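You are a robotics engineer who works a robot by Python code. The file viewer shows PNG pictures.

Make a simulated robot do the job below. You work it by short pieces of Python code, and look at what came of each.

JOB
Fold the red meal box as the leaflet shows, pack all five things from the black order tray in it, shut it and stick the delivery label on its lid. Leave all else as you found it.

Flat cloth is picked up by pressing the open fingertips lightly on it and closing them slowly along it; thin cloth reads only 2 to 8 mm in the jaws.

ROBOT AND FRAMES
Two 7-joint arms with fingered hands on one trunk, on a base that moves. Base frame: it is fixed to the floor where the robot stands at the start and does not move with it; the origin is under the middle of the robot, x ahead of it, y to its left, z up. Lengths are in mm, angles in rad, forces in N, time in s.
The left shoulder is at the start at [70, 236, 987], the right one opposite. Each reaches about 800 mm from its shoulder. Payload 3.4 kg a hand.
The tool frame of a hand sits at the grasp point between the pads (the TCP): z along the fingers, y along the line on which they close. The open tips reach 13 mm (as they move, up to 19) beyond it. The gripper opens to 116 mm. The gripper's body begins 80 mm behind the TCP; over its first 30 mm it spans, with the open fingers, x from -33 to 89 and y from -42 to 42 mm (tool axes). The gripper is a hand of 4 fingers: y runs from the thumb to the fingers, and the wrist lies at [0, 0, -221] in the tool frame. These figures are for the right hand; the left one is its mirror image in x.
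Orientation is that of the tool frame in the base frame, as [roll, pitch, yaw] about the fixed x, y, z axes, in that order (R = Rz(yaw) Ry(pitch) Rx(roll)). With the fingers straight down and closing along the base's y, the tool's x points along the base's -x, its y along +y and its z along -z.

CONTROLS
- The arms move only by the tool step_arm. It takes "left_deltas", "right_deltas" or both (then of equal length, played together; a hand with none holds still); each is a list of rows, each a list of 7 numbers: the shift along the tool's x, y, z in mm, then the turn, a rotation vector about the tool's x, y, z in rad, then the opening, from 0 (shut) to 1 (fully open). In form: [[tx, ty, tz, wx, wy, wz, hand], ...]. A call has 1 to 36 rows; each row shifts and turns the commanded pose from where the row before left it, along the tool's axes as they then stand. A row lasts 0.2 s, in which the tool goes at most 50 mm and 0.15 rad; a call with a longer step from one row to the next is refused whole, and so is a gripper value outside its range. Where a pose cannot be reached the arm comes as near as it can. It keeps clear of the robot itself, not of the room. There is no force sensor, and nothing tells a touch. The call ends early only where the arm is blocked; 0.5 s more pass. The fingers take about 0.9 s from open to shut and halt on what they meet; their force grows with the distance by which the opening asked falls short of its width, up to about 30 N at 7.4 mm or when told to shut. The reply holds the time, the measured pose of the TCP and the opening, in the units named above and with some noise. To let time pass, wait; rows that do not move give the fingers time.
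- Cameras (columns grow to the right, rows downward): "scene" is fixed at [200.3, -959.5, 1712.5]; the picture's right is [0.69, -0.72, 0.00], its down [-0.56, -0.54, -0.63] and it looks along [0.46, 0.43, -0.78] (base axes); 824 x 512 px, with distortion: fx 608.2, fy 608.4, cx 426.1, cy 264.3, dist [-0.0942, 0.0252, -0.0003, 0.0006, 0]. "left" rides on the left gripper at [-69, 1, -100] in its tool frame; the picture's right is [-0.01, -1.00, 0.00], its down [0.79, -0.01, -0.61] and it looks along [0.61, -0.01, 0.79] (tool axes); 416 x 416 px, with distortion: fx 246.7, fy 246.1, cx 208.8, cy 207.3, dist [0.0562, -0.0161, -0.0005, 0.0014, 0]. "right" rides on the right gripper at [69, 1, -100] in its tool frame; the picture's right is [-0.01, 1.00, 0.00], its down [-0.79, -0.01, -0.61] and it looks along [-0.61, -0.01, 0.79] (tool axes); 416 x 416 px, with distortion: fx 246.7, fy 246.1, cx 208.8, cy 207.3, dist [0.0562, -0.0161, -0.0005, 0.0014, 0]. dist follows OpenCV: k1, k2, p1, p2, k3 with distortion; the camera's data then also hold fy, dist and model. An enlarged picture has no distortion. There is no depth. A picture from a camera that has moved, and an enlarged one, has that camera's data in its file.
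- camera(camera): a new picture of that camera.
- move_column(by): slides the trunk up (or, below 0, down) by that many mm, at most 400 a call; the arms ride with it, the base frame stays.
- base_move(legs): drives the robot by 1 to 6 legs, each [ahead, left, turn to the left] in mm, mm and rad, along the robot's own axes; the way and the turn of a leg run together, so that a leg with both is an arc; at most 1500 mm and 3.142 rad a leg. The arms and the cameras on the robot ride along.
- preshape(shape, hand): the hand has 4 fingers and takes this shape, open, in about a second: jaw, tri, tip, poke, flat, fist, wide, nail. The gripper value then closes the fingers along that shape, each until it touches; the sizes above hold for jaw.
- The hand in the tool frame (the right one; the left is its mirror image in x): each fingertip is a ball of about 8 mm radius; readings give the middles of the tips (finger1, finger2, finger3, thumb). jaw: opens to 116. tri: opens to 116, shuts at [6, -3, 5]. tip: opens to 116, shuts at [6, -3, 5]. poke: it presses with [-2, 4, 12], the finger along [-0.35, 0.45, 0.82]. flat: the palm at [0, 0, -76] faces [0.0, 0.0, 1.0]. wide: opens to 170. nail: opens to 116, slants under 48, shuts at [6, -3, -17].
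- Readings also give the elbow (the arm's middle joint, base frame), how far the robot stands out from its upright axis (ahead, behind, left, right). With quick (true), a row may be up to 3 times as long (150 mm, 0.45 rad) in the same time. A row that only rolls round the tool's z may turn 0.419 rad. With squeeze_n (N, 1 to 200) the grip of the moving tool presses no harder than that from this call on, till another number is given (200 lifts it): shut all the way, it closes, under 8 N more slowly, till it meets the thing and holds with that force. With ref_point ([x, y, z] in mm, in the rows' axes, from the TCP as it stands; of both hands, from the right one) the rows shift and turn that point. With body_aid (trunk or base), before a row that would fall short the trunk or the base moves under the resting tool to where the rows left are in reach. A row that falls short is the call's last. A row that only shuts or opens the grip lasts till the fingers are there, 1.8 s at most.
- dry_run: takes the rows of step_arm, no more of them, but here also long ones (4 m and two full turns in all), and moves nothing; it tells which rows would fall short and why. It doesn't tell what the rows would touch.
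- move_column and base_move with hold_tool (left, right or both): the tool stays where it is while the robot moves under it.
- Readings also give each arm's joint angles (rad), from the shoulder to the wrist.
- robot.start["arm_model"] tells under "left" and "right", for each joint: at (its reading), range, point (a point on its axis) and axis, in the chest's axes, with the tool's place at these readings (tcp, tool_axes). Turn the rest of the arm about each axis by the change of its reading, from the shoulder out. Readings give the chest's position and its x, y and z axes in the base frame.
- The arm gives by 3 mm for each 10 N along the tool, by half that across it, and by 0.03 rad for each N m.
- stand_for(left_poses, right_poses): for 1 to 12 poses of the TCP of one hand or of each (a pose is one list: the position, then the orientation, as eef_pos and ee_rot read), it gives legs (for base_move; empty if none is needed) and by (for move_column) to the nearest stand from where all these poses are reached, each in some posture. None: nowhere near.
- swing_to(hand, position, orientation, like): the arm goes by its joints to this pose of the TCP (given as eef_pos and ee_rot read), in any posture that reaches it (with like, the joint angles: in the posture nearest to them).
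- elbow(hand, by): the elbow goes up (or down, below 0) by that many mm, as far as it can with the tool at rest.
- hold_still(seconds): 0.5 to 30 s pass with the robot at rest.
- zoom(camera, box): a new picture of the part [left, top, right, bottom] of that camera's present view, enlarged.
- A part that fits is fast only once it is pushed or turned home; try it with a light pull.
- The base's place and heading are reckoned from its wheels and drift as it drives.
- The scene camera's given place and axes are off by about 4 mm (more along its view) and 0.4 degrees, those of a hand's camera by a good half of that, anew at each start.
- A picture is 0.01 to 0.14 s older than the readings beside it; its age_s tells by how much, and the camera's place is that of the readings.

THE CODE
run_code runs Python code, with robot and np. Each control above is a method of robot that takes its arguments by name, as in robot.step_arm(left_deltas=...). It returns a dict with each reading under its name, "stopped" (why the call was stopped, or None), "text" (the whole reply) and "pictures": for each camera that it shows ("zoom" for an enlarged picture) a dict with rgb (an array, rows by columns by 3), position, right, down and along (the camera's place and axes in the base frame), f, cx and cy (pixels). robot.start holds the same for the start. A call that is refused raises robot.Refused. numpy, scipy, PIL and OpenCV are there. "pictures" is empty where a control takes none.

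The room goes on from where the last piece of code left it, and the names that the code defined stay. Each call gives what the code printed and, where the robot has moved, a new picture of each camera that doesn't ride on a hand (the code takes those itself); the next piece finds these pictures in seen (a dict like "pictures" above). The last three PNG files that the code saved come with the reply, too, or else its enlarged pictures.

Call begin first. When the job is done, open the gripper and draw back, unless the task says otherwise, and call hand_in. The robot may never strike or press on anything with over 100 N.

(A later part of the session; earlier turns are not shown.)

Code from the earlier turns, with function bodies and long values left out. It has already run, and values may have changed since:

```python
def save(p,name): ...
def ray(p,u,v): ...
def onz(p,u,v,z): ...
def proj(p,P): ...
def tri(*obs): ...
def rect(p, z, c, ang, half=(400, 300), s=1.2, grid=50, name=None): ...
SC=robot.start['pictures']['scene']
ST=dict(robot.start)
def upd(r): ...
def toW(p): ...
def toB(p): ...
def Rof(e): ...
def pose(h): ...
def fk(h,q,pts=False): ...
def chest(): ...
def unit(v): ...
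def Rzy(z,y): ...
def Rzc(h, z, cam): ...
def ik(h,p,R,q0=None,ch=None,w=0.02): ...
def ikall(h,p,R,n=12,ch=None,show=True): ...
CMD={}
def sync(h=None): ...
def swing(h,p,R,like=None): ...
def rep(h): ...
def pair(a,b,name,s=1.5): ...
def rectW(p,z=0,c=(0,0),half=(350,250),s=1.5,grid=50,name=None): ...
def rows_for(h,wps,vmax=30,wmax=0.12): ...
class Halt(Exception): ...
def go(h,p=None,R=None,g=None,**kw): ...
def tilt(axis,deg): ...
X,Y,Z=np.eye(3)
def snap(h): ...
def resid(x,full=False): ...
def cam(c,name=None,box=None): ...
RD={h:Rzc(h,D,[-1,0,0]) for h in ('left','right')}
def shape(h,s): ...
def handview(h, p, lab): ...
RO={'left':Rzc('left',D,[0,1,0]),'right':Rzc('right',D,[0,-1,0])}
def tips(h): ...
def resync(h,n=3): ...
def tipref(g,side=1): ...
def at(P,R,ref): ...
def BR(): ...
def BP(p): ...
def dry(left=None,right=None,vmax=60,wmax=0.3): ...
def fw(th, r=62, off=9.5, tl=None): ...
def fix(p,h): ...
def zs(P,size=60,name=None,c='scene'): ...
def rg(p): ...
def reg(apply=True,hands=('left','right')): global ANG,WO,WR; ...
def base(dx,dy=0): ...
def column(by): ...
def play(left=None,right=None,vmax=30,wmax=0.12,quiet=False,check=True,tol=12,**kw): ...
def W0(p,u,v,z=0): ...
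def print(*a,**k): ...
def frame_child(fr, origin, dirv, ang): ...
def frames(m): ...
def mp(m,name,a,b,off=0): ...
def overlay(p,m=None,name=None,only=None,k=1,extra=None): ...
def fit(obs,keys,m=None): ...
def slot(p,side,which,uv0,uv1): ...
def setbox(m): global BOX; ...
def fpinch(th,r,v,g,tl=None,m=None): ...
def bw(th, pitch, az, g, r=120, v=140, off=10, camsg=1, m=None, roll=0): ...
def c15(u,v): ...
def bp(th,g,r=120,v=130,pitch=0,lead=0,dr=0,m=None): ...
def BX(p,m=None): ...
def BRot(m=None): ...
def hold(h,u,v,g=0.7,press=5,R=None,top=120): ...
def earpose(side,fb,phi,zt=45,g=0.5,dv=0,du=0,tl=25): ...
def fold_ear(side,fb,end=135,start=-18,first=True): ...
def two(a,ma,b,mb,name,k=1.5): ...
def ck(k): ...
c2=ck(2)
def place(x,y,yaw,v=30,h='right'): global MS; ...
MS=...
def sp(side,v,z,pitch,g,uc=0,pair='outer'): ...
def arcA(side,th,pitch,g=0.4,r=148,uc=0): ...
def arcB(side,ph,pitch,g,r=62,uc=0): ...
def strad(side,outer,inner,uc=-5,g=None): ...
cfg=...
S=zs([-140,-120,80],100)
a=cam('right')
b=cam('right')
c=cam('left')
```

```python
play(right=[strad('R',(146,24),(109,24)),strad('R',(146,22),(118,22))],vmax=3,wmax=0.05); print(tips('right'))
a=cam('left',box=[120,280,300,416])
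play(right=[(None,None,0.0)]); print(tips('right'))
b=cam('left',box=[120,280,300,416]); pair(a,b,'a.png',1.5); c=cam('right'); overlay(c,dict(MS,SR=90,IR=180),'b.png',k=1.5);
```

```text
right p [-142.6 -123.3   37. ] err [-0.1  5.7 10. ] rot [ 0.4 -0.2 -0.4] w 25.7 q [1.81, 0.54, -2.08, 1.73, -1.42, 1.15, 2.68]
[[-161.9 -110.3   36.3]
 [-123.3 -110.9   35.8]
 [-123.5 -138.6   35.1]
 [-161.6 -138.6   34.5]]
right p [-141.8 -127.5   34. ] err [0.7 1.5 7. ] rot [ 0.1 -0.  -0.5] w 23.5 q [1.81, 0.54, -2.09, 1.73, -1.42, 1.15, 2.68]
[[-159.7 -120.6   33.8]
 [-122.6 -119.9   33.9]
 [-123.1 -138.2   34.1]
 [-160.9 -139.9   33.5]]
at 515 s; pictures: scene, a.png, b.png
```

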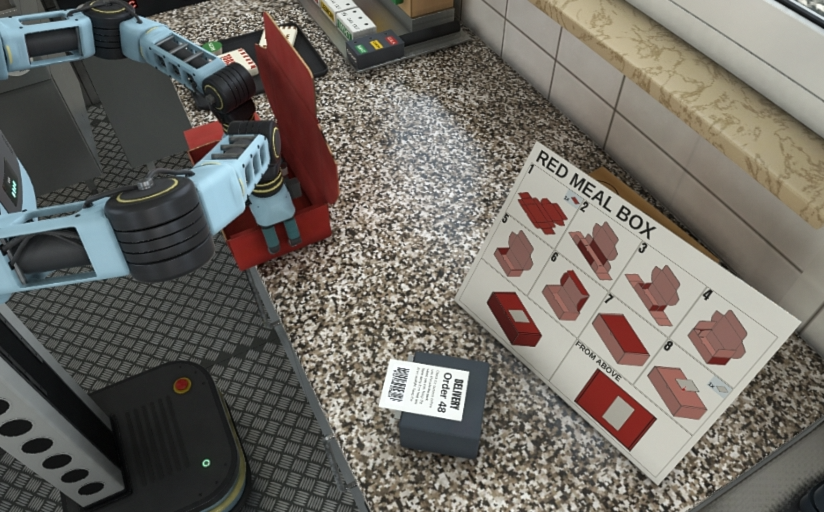

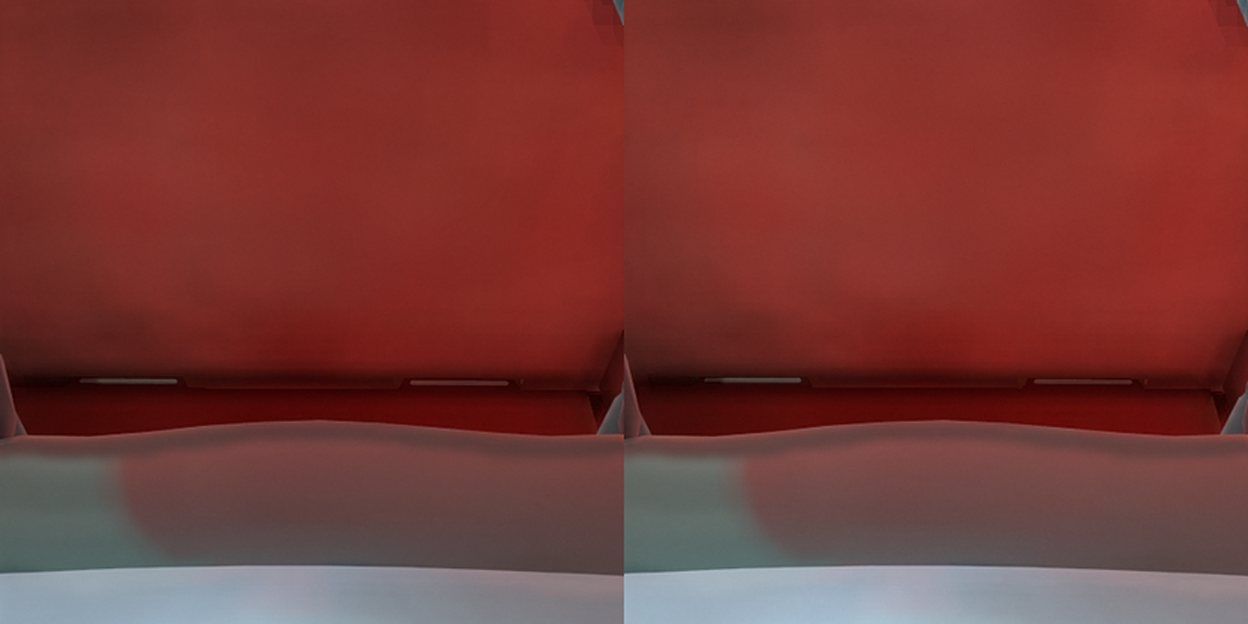

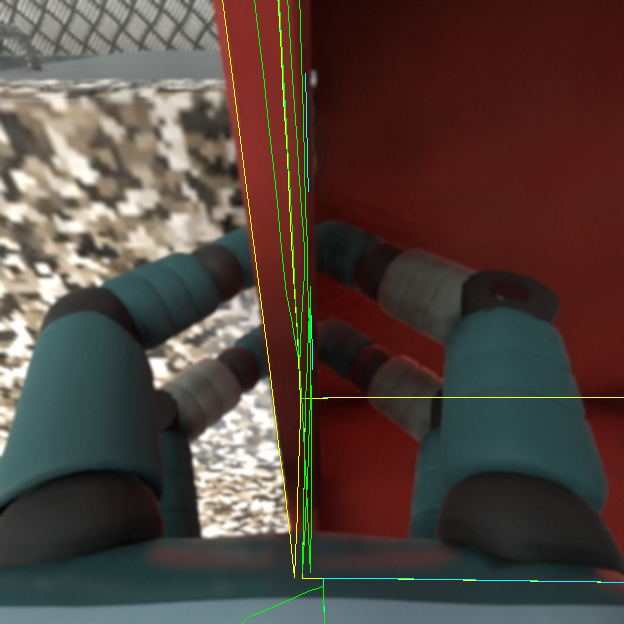

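```python
play(right=[(CMD['right'][0]+[0,0,4],)],quiet=True)
play(left=[(CMD['left'][0]+[0,0,20],),(BX([0,40,50]),tilt(X,-22)@RO['left'],0.85)],vmax=12,wmax=0.08)
a=zs(BX([-46,-126,5]),35,c='left'); b=zs(BX([46,-126,5]),35,c='left'); pair(a,b,'a.png',1.5); c=cam('left'); overlay(c,dict(MS,SR=90,IR=180),'b.png',k=2);
```

```text
left p [-139.3   45.5   48.6] err [-1.8  2.5 -1.4] rot [-0.1 -0.3 -0.3] w 98.2 q [1.18, 0.68, -1.33, 1.76, -1.67, 1.28, 1.02]
at 518 s; pictures: scene, a.png, b.png
```

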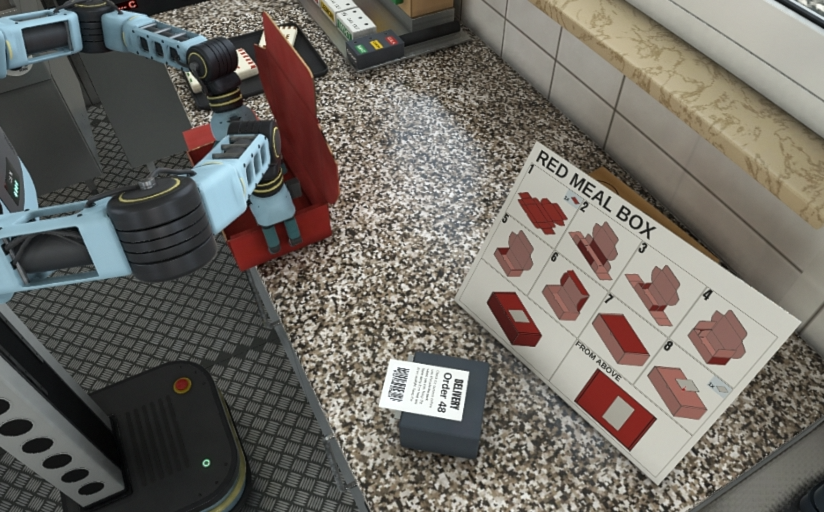

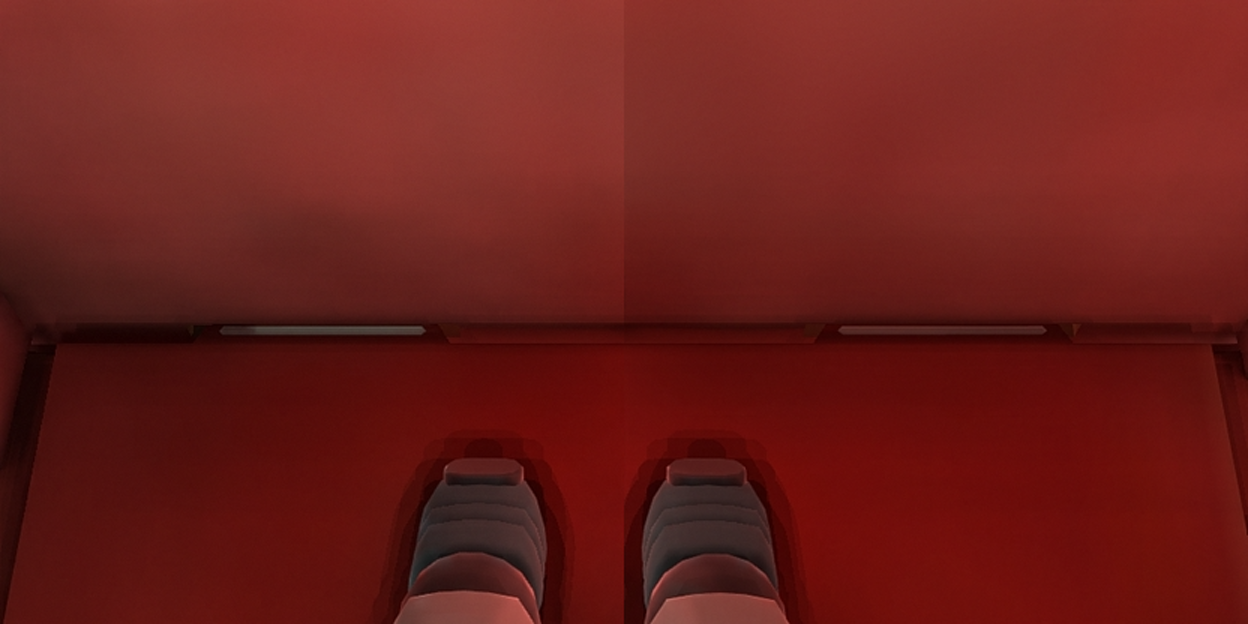

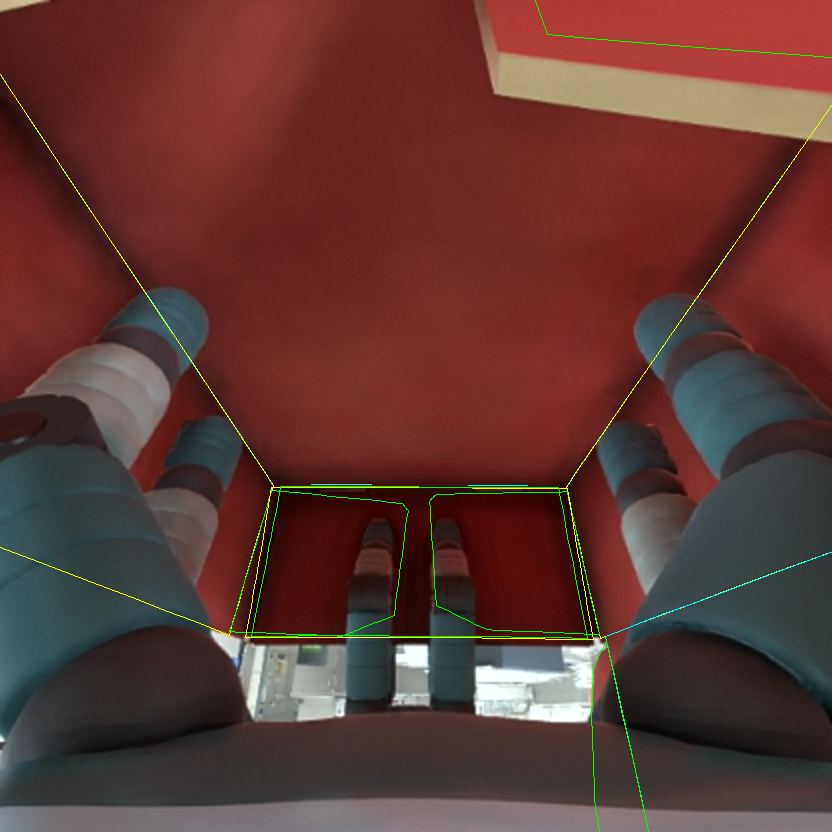

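```python
play(right=[(None,None,0.1),(None,None,0.2),(None,None,0.35),(None,None,0.5)])
a=zs(BX([-46,-126,5]),35,c='left'); b=zs(BX([46,-126,5]),35,c='left'); pair(a,b,'a.png',1.5); c=cam('right'); overlay(c,dict(MS,SR=90,IR=180),'b.png',k=1.5);
```

```text
right p [-141.6 -128.3   32.6] err [0.9 0.7 1.6] rot [-0.  -0.   0.1] w 57.3 q [1.81, 0.55, -2.09, 1.75, -1.43, 1.15, 2.68]
at 521 s; pictures: scene, a.png, b.png
```

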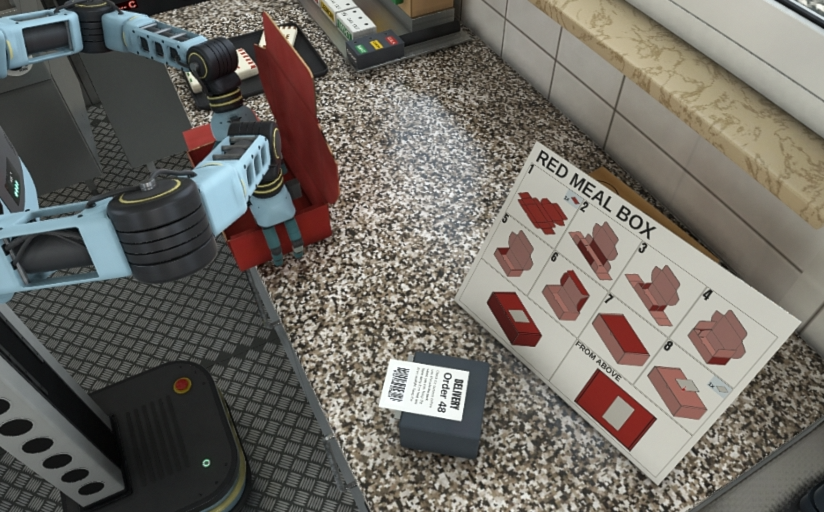

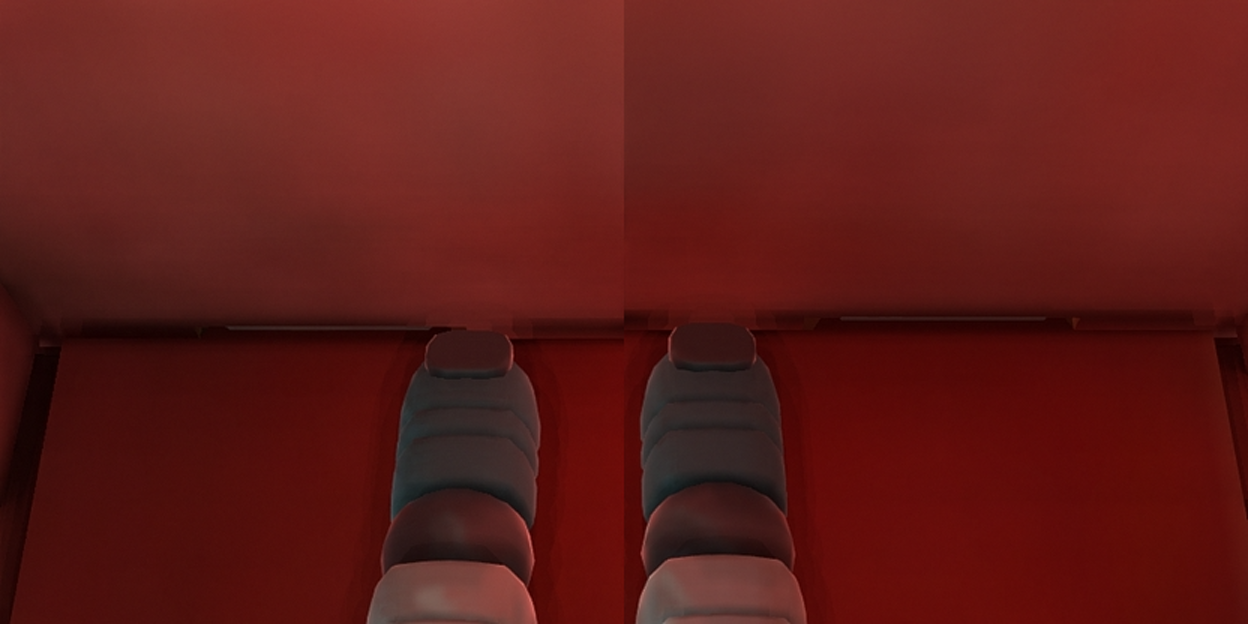

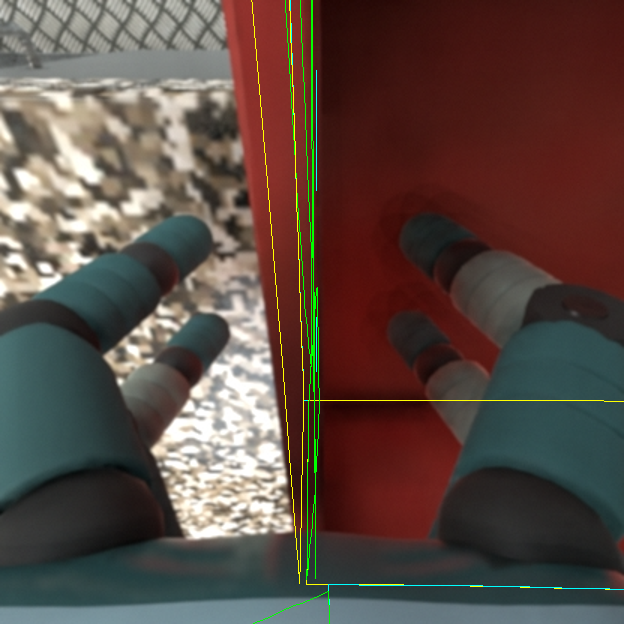

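```python
MS.update(SR=89,IR=180)
play(left=[(CMD['left'][0]+[0,10,110],),([-140,270,160],tilt(X,-25)@RO['left'],0.6)],right=[(CMD['right'][0]+[0,0,100],)],quiet=True)
b=cam('left'); S=zs([-140,-60,80],110)
overlay(b,name='b.png',k=2); overlay(S,name='a.png');
```

```text
at 524 s; pictures: scene, b.png, a.png
```

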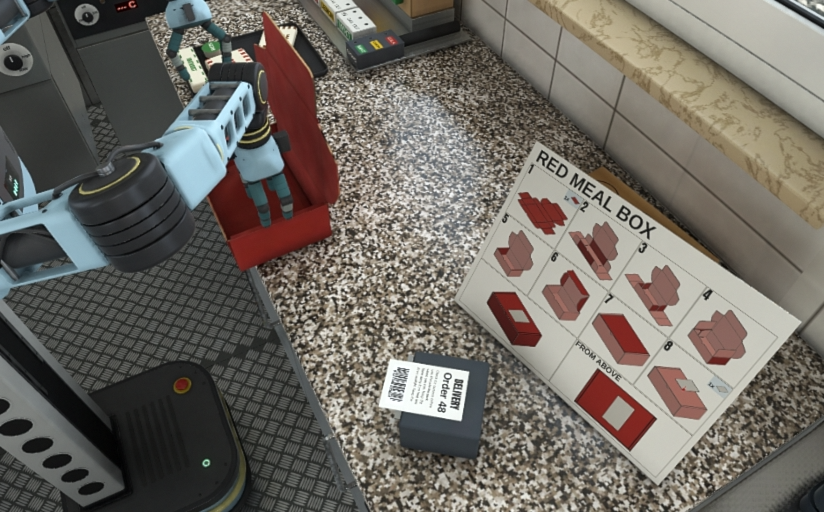

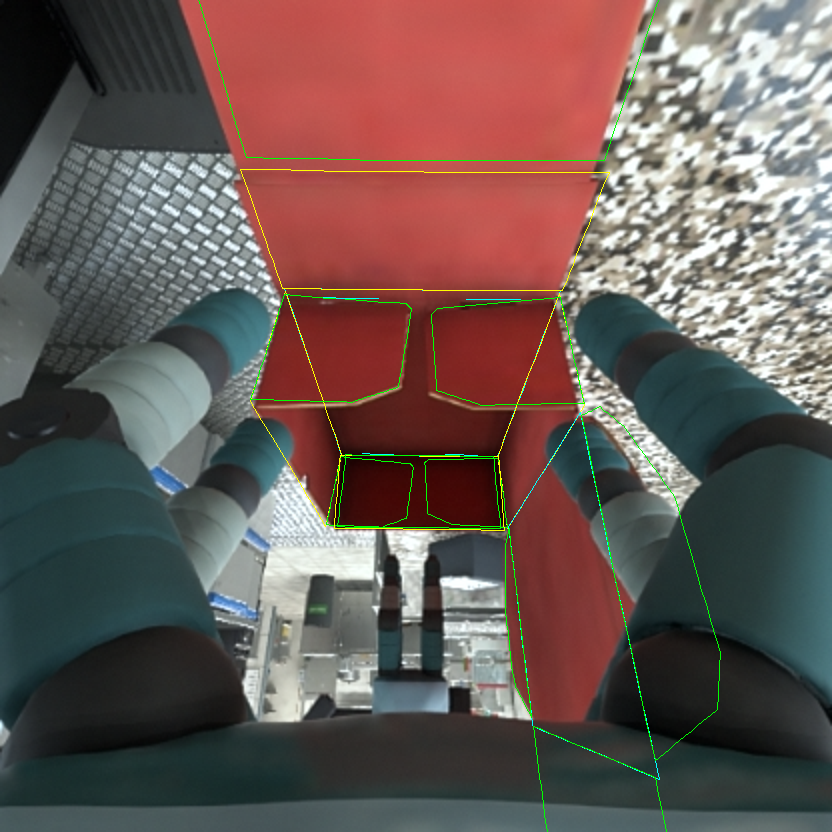

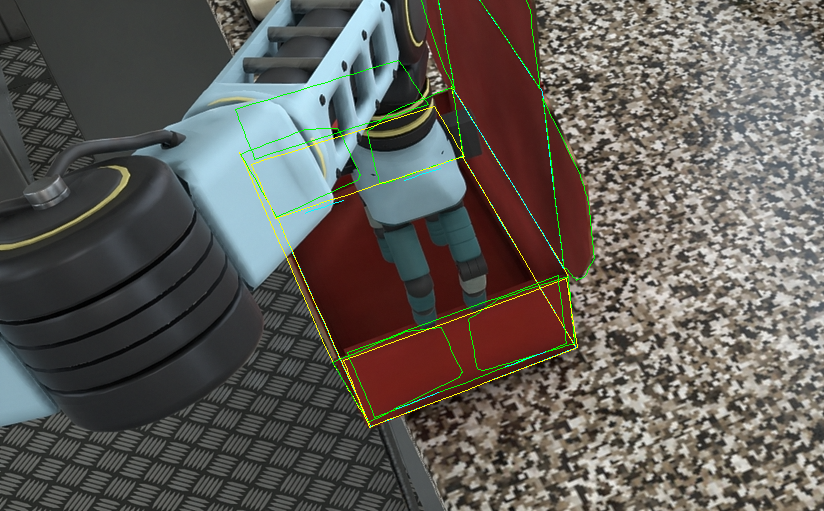

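```python
MS.update(x=-140.5,y=0.0,F=86)
hold('right',6,-45,g=0.85,press=7,top=135)
UC=-231-MS['x']
p0=[sp('L',335,70,34,.4,UC),sp('L',330,-10,34,.4,UC)]
play(left=[([-215,290,170],tilt(Z,45)@tilt(X,-30)@RO['left'],0.4),p0[0]],quiet=True); resync('left',2); play(left=p0,vmax=12); print(tips('left'))
c=cam('left'); overlay(c,name='b.png',k=1.5); zs([-200,340,0],60,'a.png');
```

```text
right p [-134.5  -43.1   17.2] err [0.  1.9 7.2] rot [ 0.1 -0.   0.1] w 99.9 q [1.64, 0.3, -1.93, 1.53, -1.48, 1.23, 1.18]
left p [-228.9  315.8   19.1] err [ 2.1 -0.9  0.4] rot [0.  0.3 0.3] w 45.2 q [0.86, 1.5, -1.39, 1.59, -0.56, 1.19, 1.18]
[[-247.7  294.8   41.6]
 [-209.3  294.9   42.1]
 [-210.1  329.   -10.2]
 [-247.6  329.3   -9.7]]
at 540 s; pictures: scene, b.png, a.png
```

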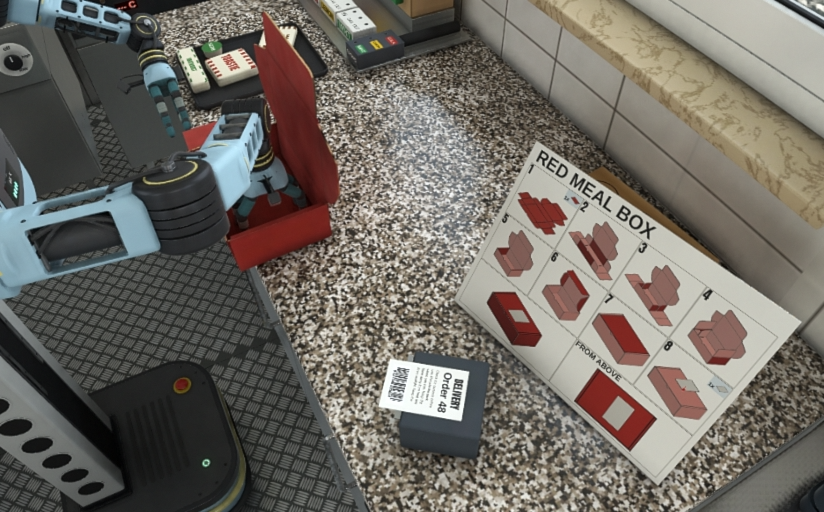

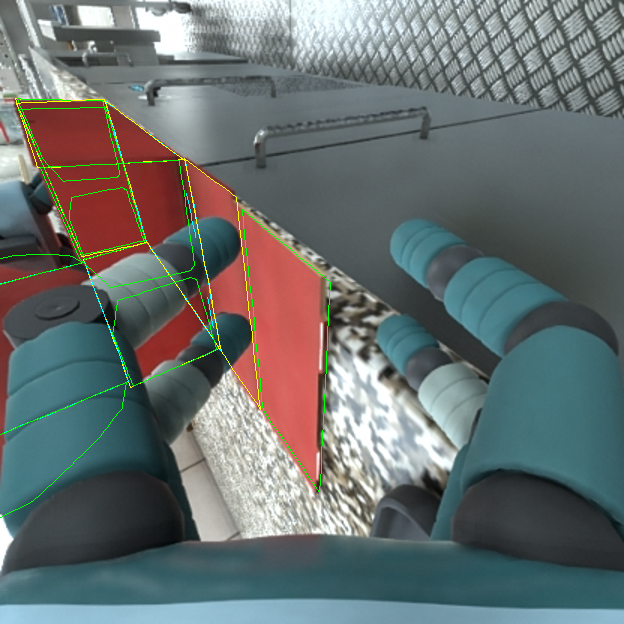

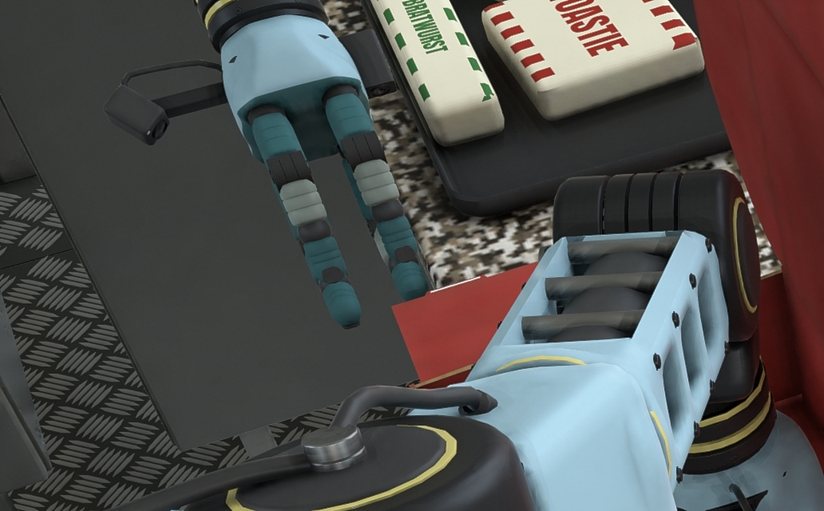

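```python
UC-=3
play(left=[sp('L',330,-11,33,.4,UC),sp('L',284,-11,32,.4,UC)],vmax=8)
play(left=[arcA('L',5,32,uc=UC),arcA('L',14,32,uc=UC)],vmax=6,quiet=True)
a=cam('left')
play(left=[arcA('L',18,33,uc=-12)],vmax=10,quiet=True)
play(left=[arcA('L',t,p,uc=-12,r=144) for t,p in ((30,33),(45,33),(60,35))],vmax=9); b=cam('left')
two(a,dict(MS,SL=12,IL=5),b,dict(MS,SL=52,IL=20),'b.png')
```

```text
left p [-231.2  273.4   17.3] err [ 2.8  1.7 -0.8] rot [0.3 0.1 0.2] w 45.2 q [0.83, 1.48, -1.39, 1.71, -0.55, 1.08, 1.21]
left p [-149.   201.8  147.1] err [ 3.5  0.3 -2.3] rot [0.1 0.4 0.1] w 46.2 q [1.13, 1.29, -1.2, 1.74, -0.78, 1.19, 1.8]
at 550 s; pictures: scene, b.png
```

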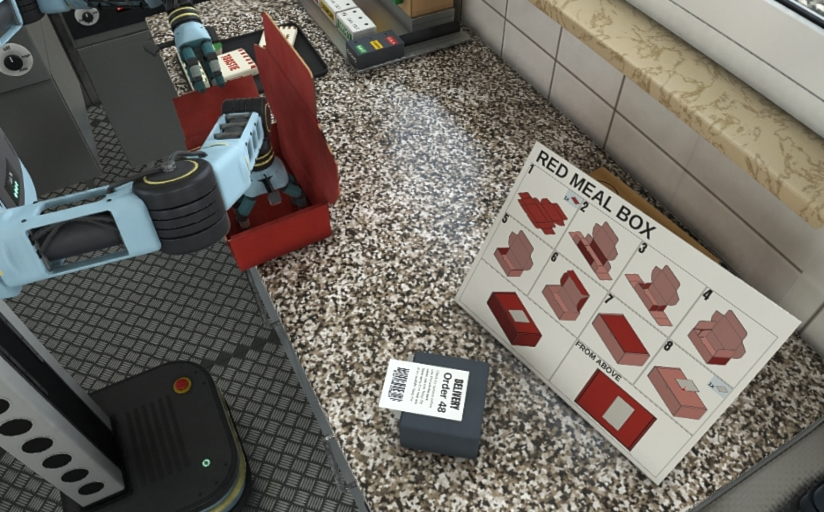

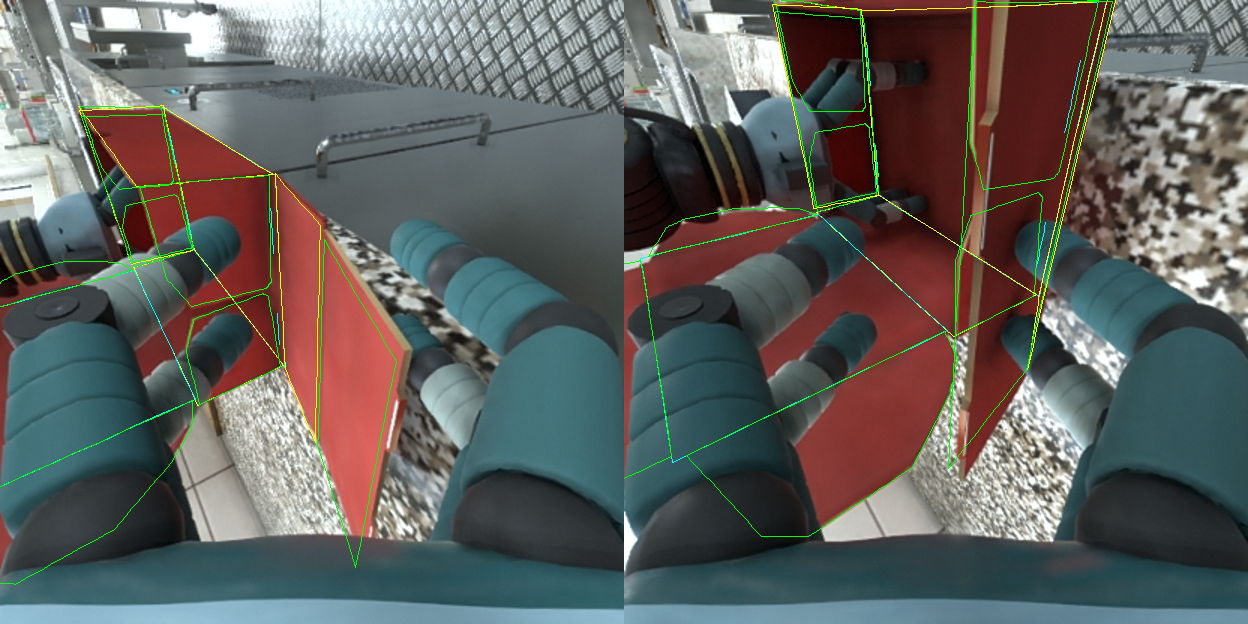

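```python
play(left=[arcA('L',t,p,uc=-12,r=144) for t,p in ((75,38),(90,42))],vmax=7); a=cam('left')
play(left=[arcB('L',t,p,g,uc=-12) for t,p,g in ((20,46,.4),(45,53,.3))],vmax=7,wmax=0.08); b=cam('left')
two(a,dict(MS,SL=80,IL=22),b,dict(MS,SL=90,IL=45),'b.png')
```

```text
left p [-149.5  127.8  170.7] err [ 3.   0.3 -1.1] rot [0.2 0.2 0.1] w 45.3 q [1.31, 1.15, -1.29, 1.88, -0.99, 1.12, 2.16]
left p [-148.4   78.1  153.7] err [ 4.1  0.2 -0.5] rot [0.2 0.  0. ] w 36.4 q [1.42, 0.95, -1.37, 1.89, -1.24, 1.16, 2.44]
at 555 s; pictures: scene, b.png
```

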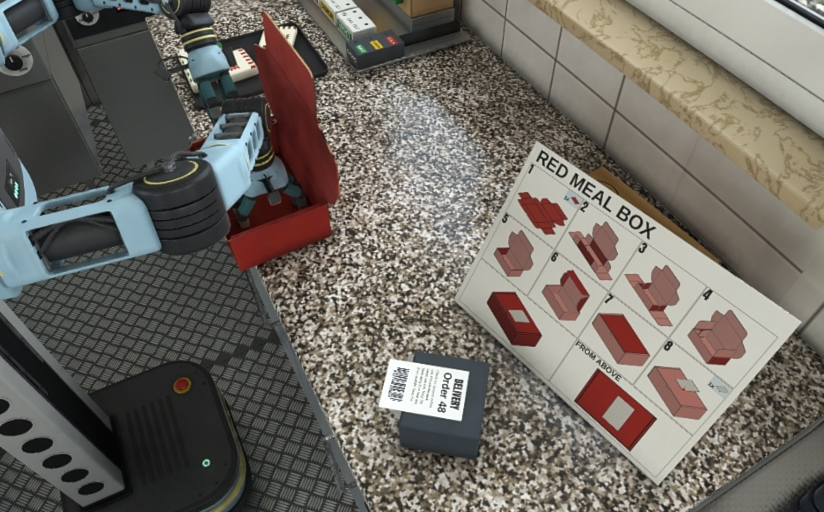

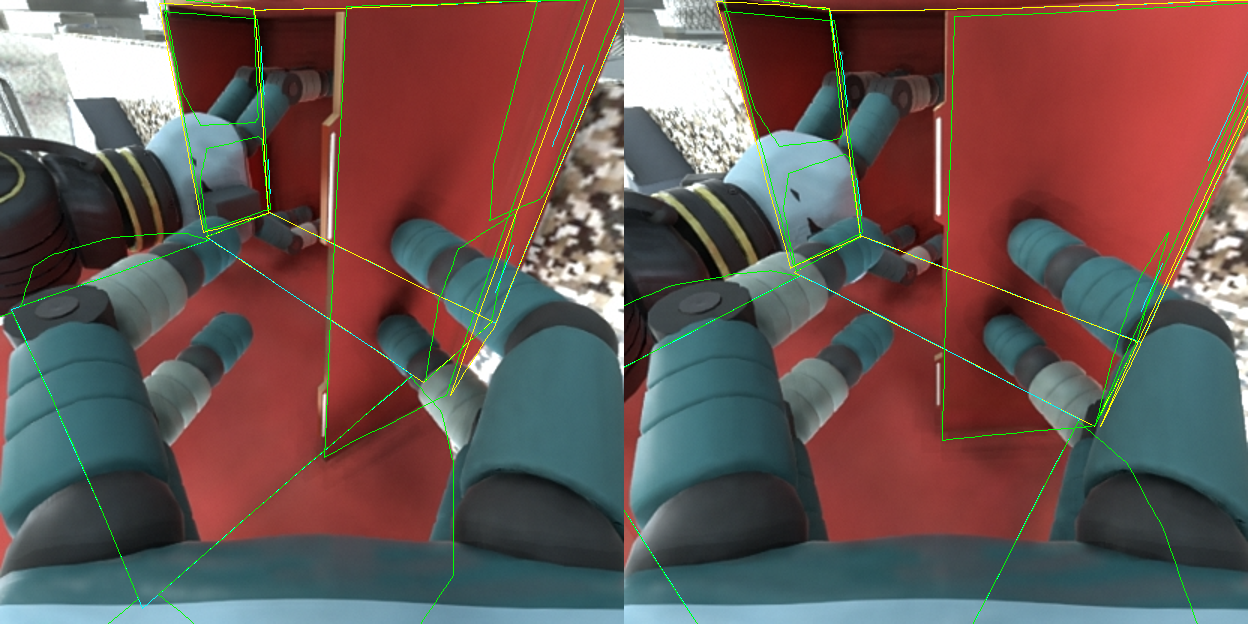

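```python
play(left=[arcB('L',t,p,g,uc=-12) for t,p,g in ((70,58,.2),(90,64,.15),(112,67,.15))],vmax=7,wmax=0.08); a=cam('left')
play(left=[sp('L',76,100,64,.15,-12),sp('L',100,140,60,.15,-12),sp('L',125,175,55,.3,-12),sp('L',170,190,55,.5,-12)],vmax=12,wmax=0.08,quiet=True)
b=cam('left'); two(a,dict(MS,SL=90,IL=110),b,dict(MS,SL=66,IL=64),'b.png')
```

```text
left p [-150.3   57.    79.4] err [ 2.2 -0.4 -1.8] rot [0.2 0.2 0.2] w 18.3 q [1.42, 0.76, -1.52, 1.84, -1.49, 1.2, 2.62]
at 562 s; pictures: scene, b.png
```

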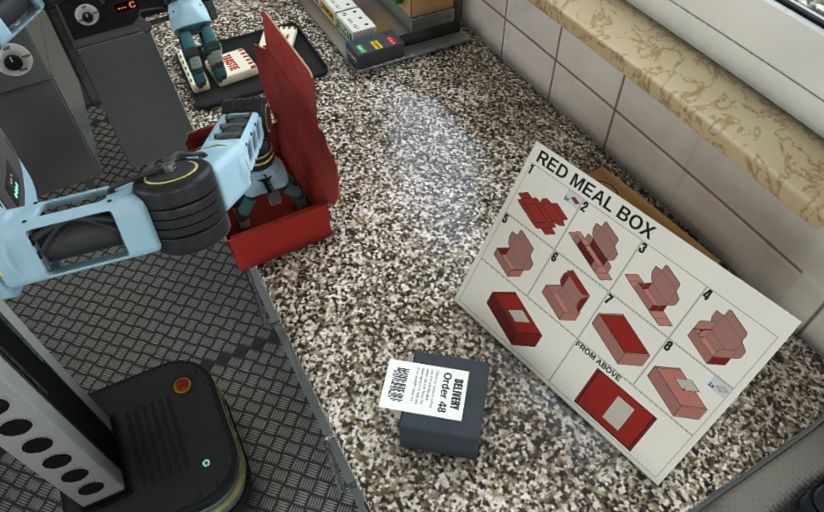

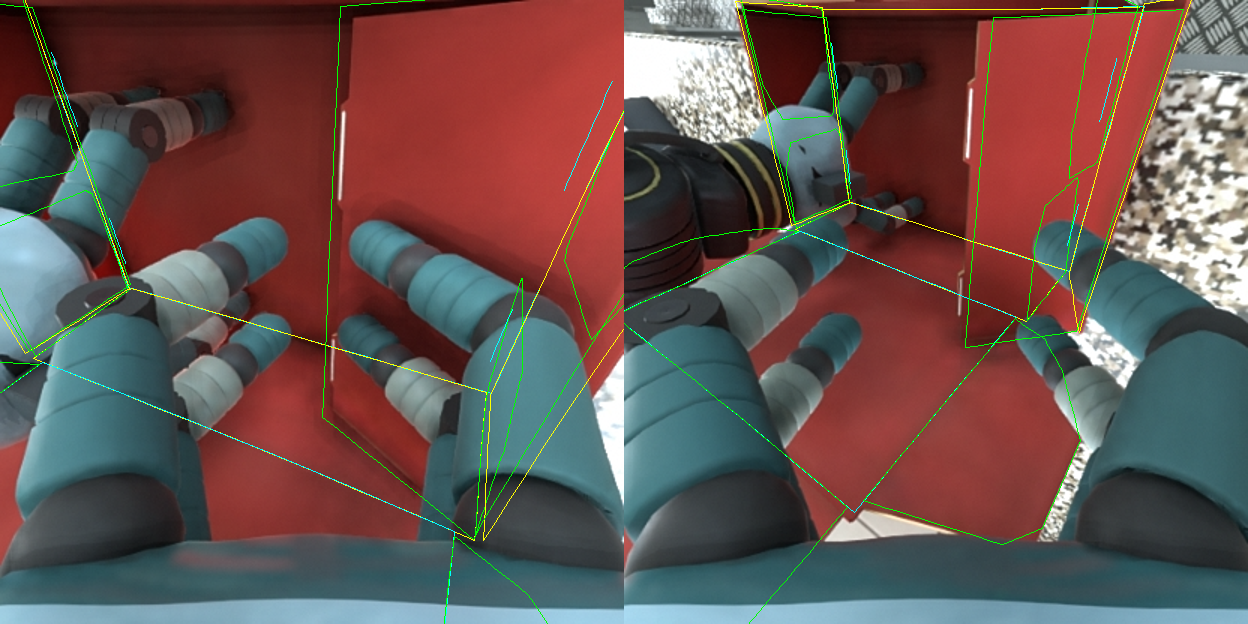

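```python
play(left=[strad('L',*c_,uc=-7) for c_ in cfg[:3]],vmax=14,wmax=0.1,quiet=True)
play(left=[strad('L',*c_,uc=-7) for c_ in cfg[3:5]],vmax=7,wmax=0.07); a=cam('left')
play(left=[strad('L',*c_,uc=-7) for c_ in cfg[5:9]],vmax=7,wmax=0.07); b=cam('left'); print(tips('left'))
two(a,dict(MS,SL=90,IL=73),b,dict(MS,SL=90,IL=135),'b.png')
```

```text
left p [-143.4  114.1   83.6] err [ 4.1  0.2 -1.1] rot [0.1 0.2 0.2] w 64.4 q [1.28, 1.06, -1.46, 1.83, -1.15, 1.0, 2.15]
left p [-143.6  113.1   49.4] err [ 3.9 -0.3 -0.1] rot [0.3 0.1 0.4] w 42.5 q [1.53, 0.7, -1.7, 1.79, -1.6, 1.37, 2.68]
[[-163.1   87.    48. ]
 [-124.5   88.4   48. ]
 [-124.6  141.9   44. ]
 [-162.3  141.8   43.2]]
at 570 s; pictures: scene, b.png
```

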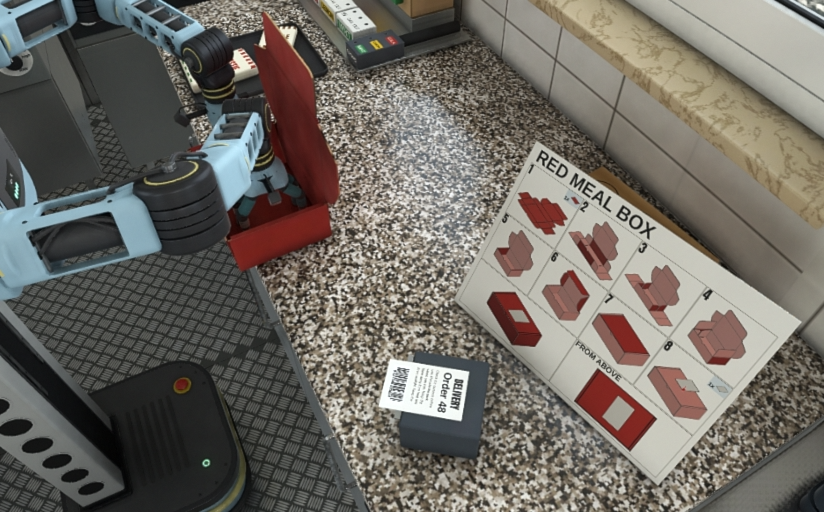

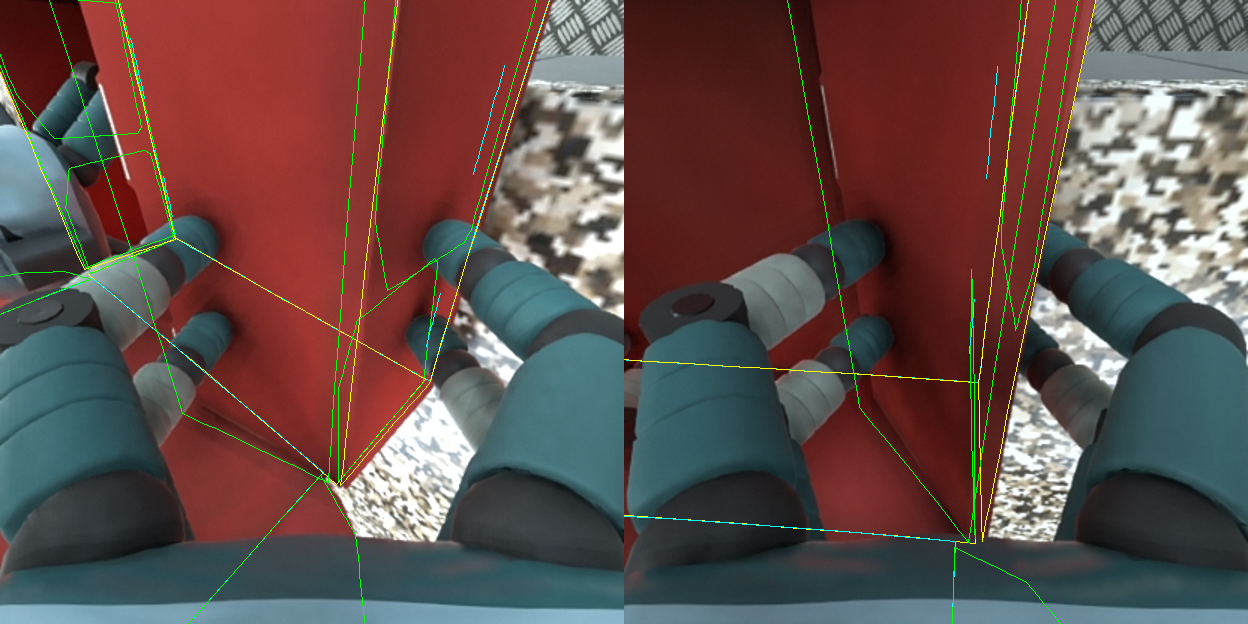

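```python
play(left=[strad('L',*c_,uc=-7) for c_ in cfg[9:]],vmax=5,wmax=0.05,quiet=True)
play(left=[strad('L',(145,27),(109,27),uc=-7),strad('L',(145,26),(117,26),uc=-7)],vmax=3,wmax=0.05); print(tips('left'))
play(left=[(None,None,0.0)]); print(tips('left'))
play(right=[(CMD['right'][0]+[0,0,22],),(BX([0,-40,52]),tilt(X,22)@RO['right'],0.85)],vmax=12,wmax=0.08)
a=zs(BX([-46,126,5]),35,c='right'); b=zs(BX([46,126,5]),35,c='right'); pair(a,b,'a.png',1.5)
play(left=[(None,None,0.1),(None,None,0.2),(None,None,0.35),(None,None,0.5)],quiet=True); play(left=[(CMD['left'][0]+[0,0,40],)],quiet=True)
a=zs(BX([-46,126,5]),35,c='right'); b=zs(BX([46,126,5]),35,c='right'); pair(a,b,'b.png',1.5)
c=cam('left'); overlay(c,dict(MS,SL=90,IL=180),'c.png',k=1.5);
```

```text
left p [-143.4  128.    36. ] err [ 4.1 -3.   5. ] rot [-0.  -0.2  0.1] w 25.6 q [1.53, 0.7, -1.73, 1.78, -1.64, 1.4, 2.67]
[[-162.4  120.6   38.2]
 [-124.6  122.5   38.2]
 [-124.4  141.2   36.3]
 [-162.5  139.4   36.5]]
left p [-144.2  128.3   38.3] err [ 3.3 -2.7  7.3] rot [ 0.2 -0.2  0.1] w 23.3 q [1.53, 0.69, -1.73, 1.78, -1.64, 1.4, 2.67]
[[-162.9  121.8   38.9]
 [-125.4  122.4   39.3]
 [-125.6  140.3   37. ]
 [-163.8  140.    38. ]]
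right p [-141.1  -38.9   52.8] err [-0.6  1.1  0.8] rot [ 0.2 -0.3  0.1] w 97.1 q [1.58, 0.6, -1.81, 1.72, -1.41, 1.0, 1.04]
at 580 s; pictures: scene, a.png, b.png, c.png
```

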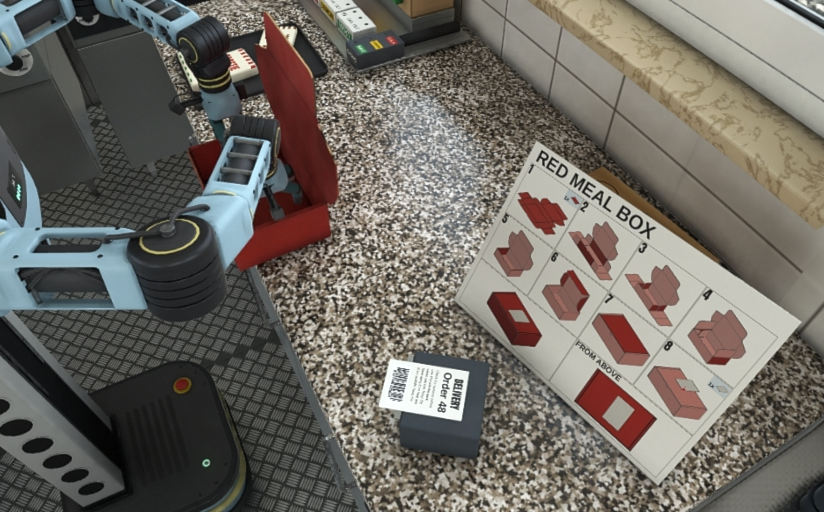

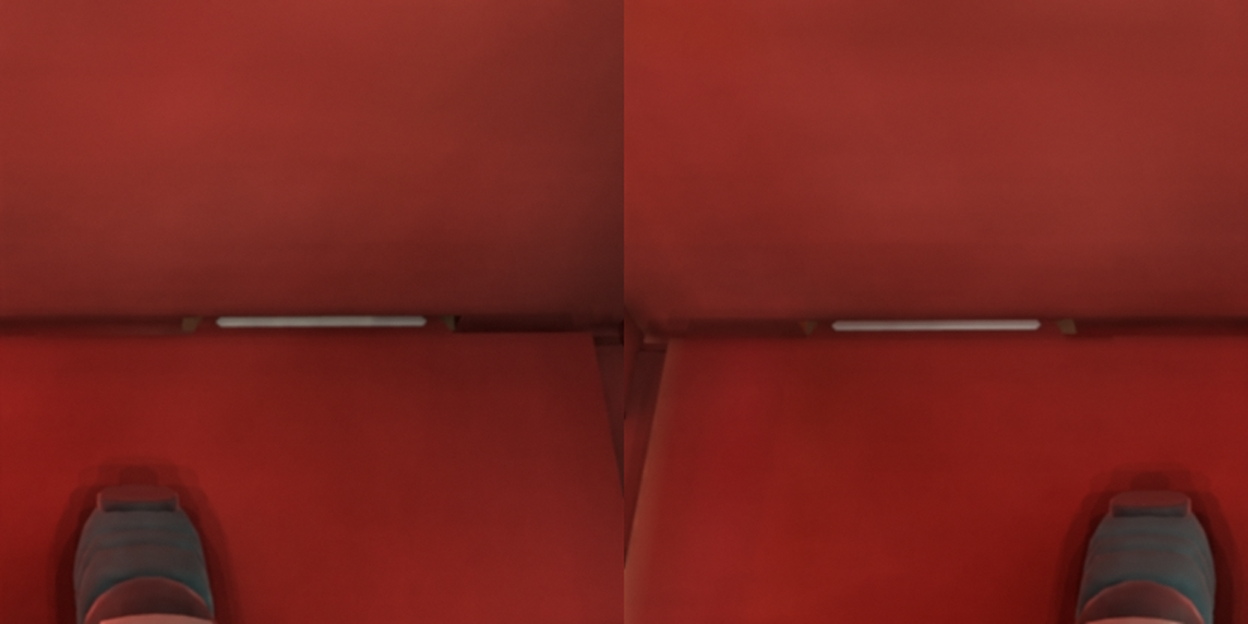

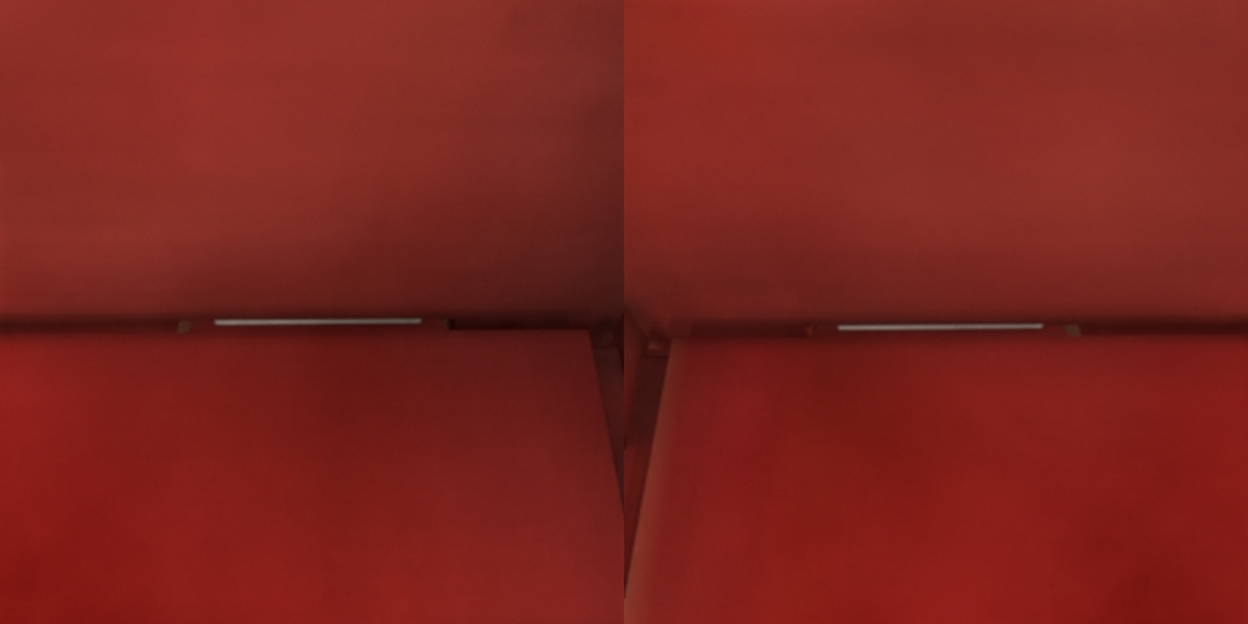

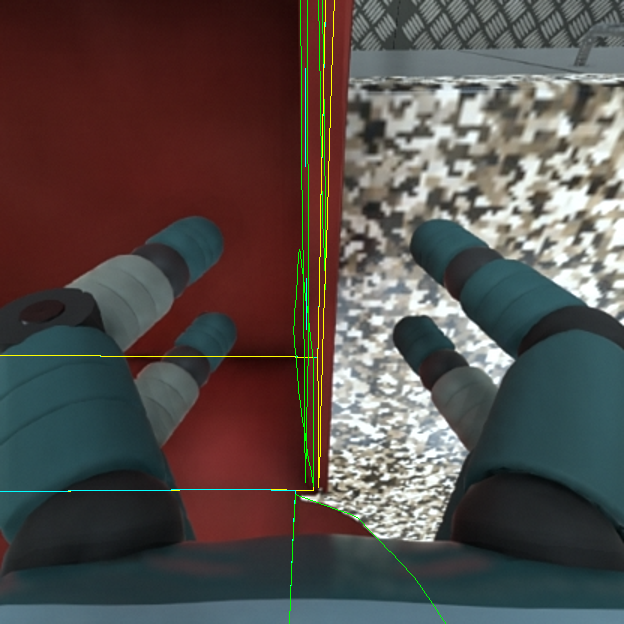

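```python
MS.update(SL=89,IL=180)
play(left=[(CMD['left'][0]+[0,0,70],),([-190,230,190],RD['left'],0.8)],right=[(CMD['right'][0]+[-10,-10,110],None,0.5),([-260,-230,190],RO['right'])],quiet=True)
S=zs([-120,0,100],150,'a.png')
print(ST['stands out'])
```

```text
[467.0, 263.0, 531.0, 544.0]
at 583 s; pictures: scene, a.png
```

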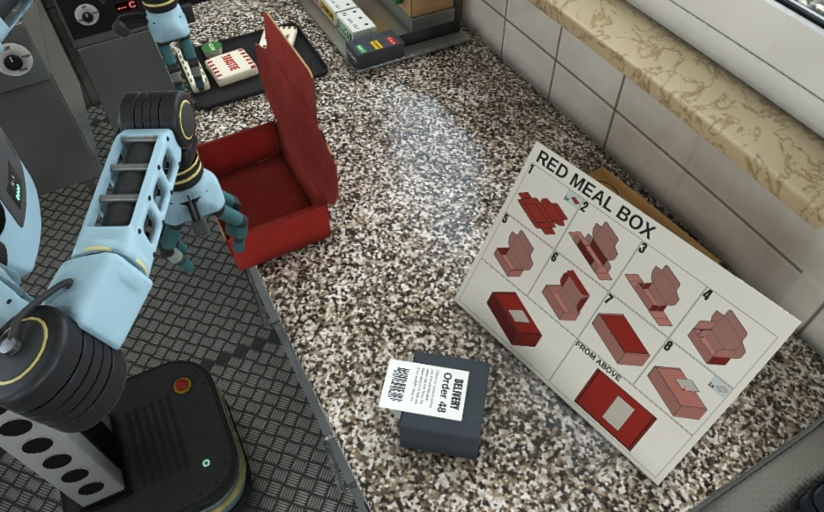

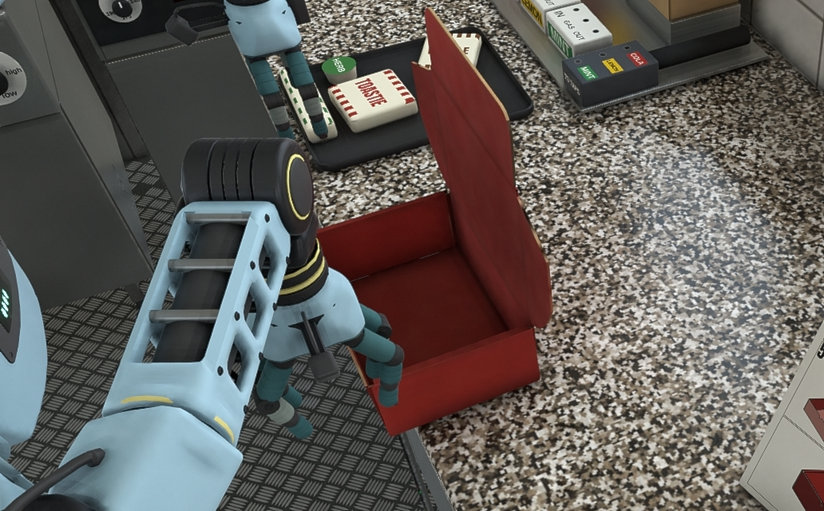

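```python
Sx=fix(SC,'scene')
for uv in ((95,190),(155,172),(20,215)): print(toW(onz(Sx,*uv,0)))
play(left=[([-200,400,190],)],quiet=True)
MS.update(x=-139.5,y=1.0,F=87)
place(-90,90,0,v=-35)
play(right=[([-260,-120,190],RO['right'])],quiet=True)
S=zs([-90,90,100],150); overlay(S,name='a.png'); cam('left','b.png');
```

```text
[-608.6 1338.4 -878.5]
[-358.3 1323.1 -878.5]
[-913.  1344.  -878.5]
right p [-178.6   53.    67.1] err [ 2.2 -2.  -1.1] rot [-0.1 -0.2  0.2] w 0.0 q [1.69, 0.09, -1.8, 1.55, -1.5, 1.34, 1.44]
at 600 s; pictures: scene, a.png, b.png
```

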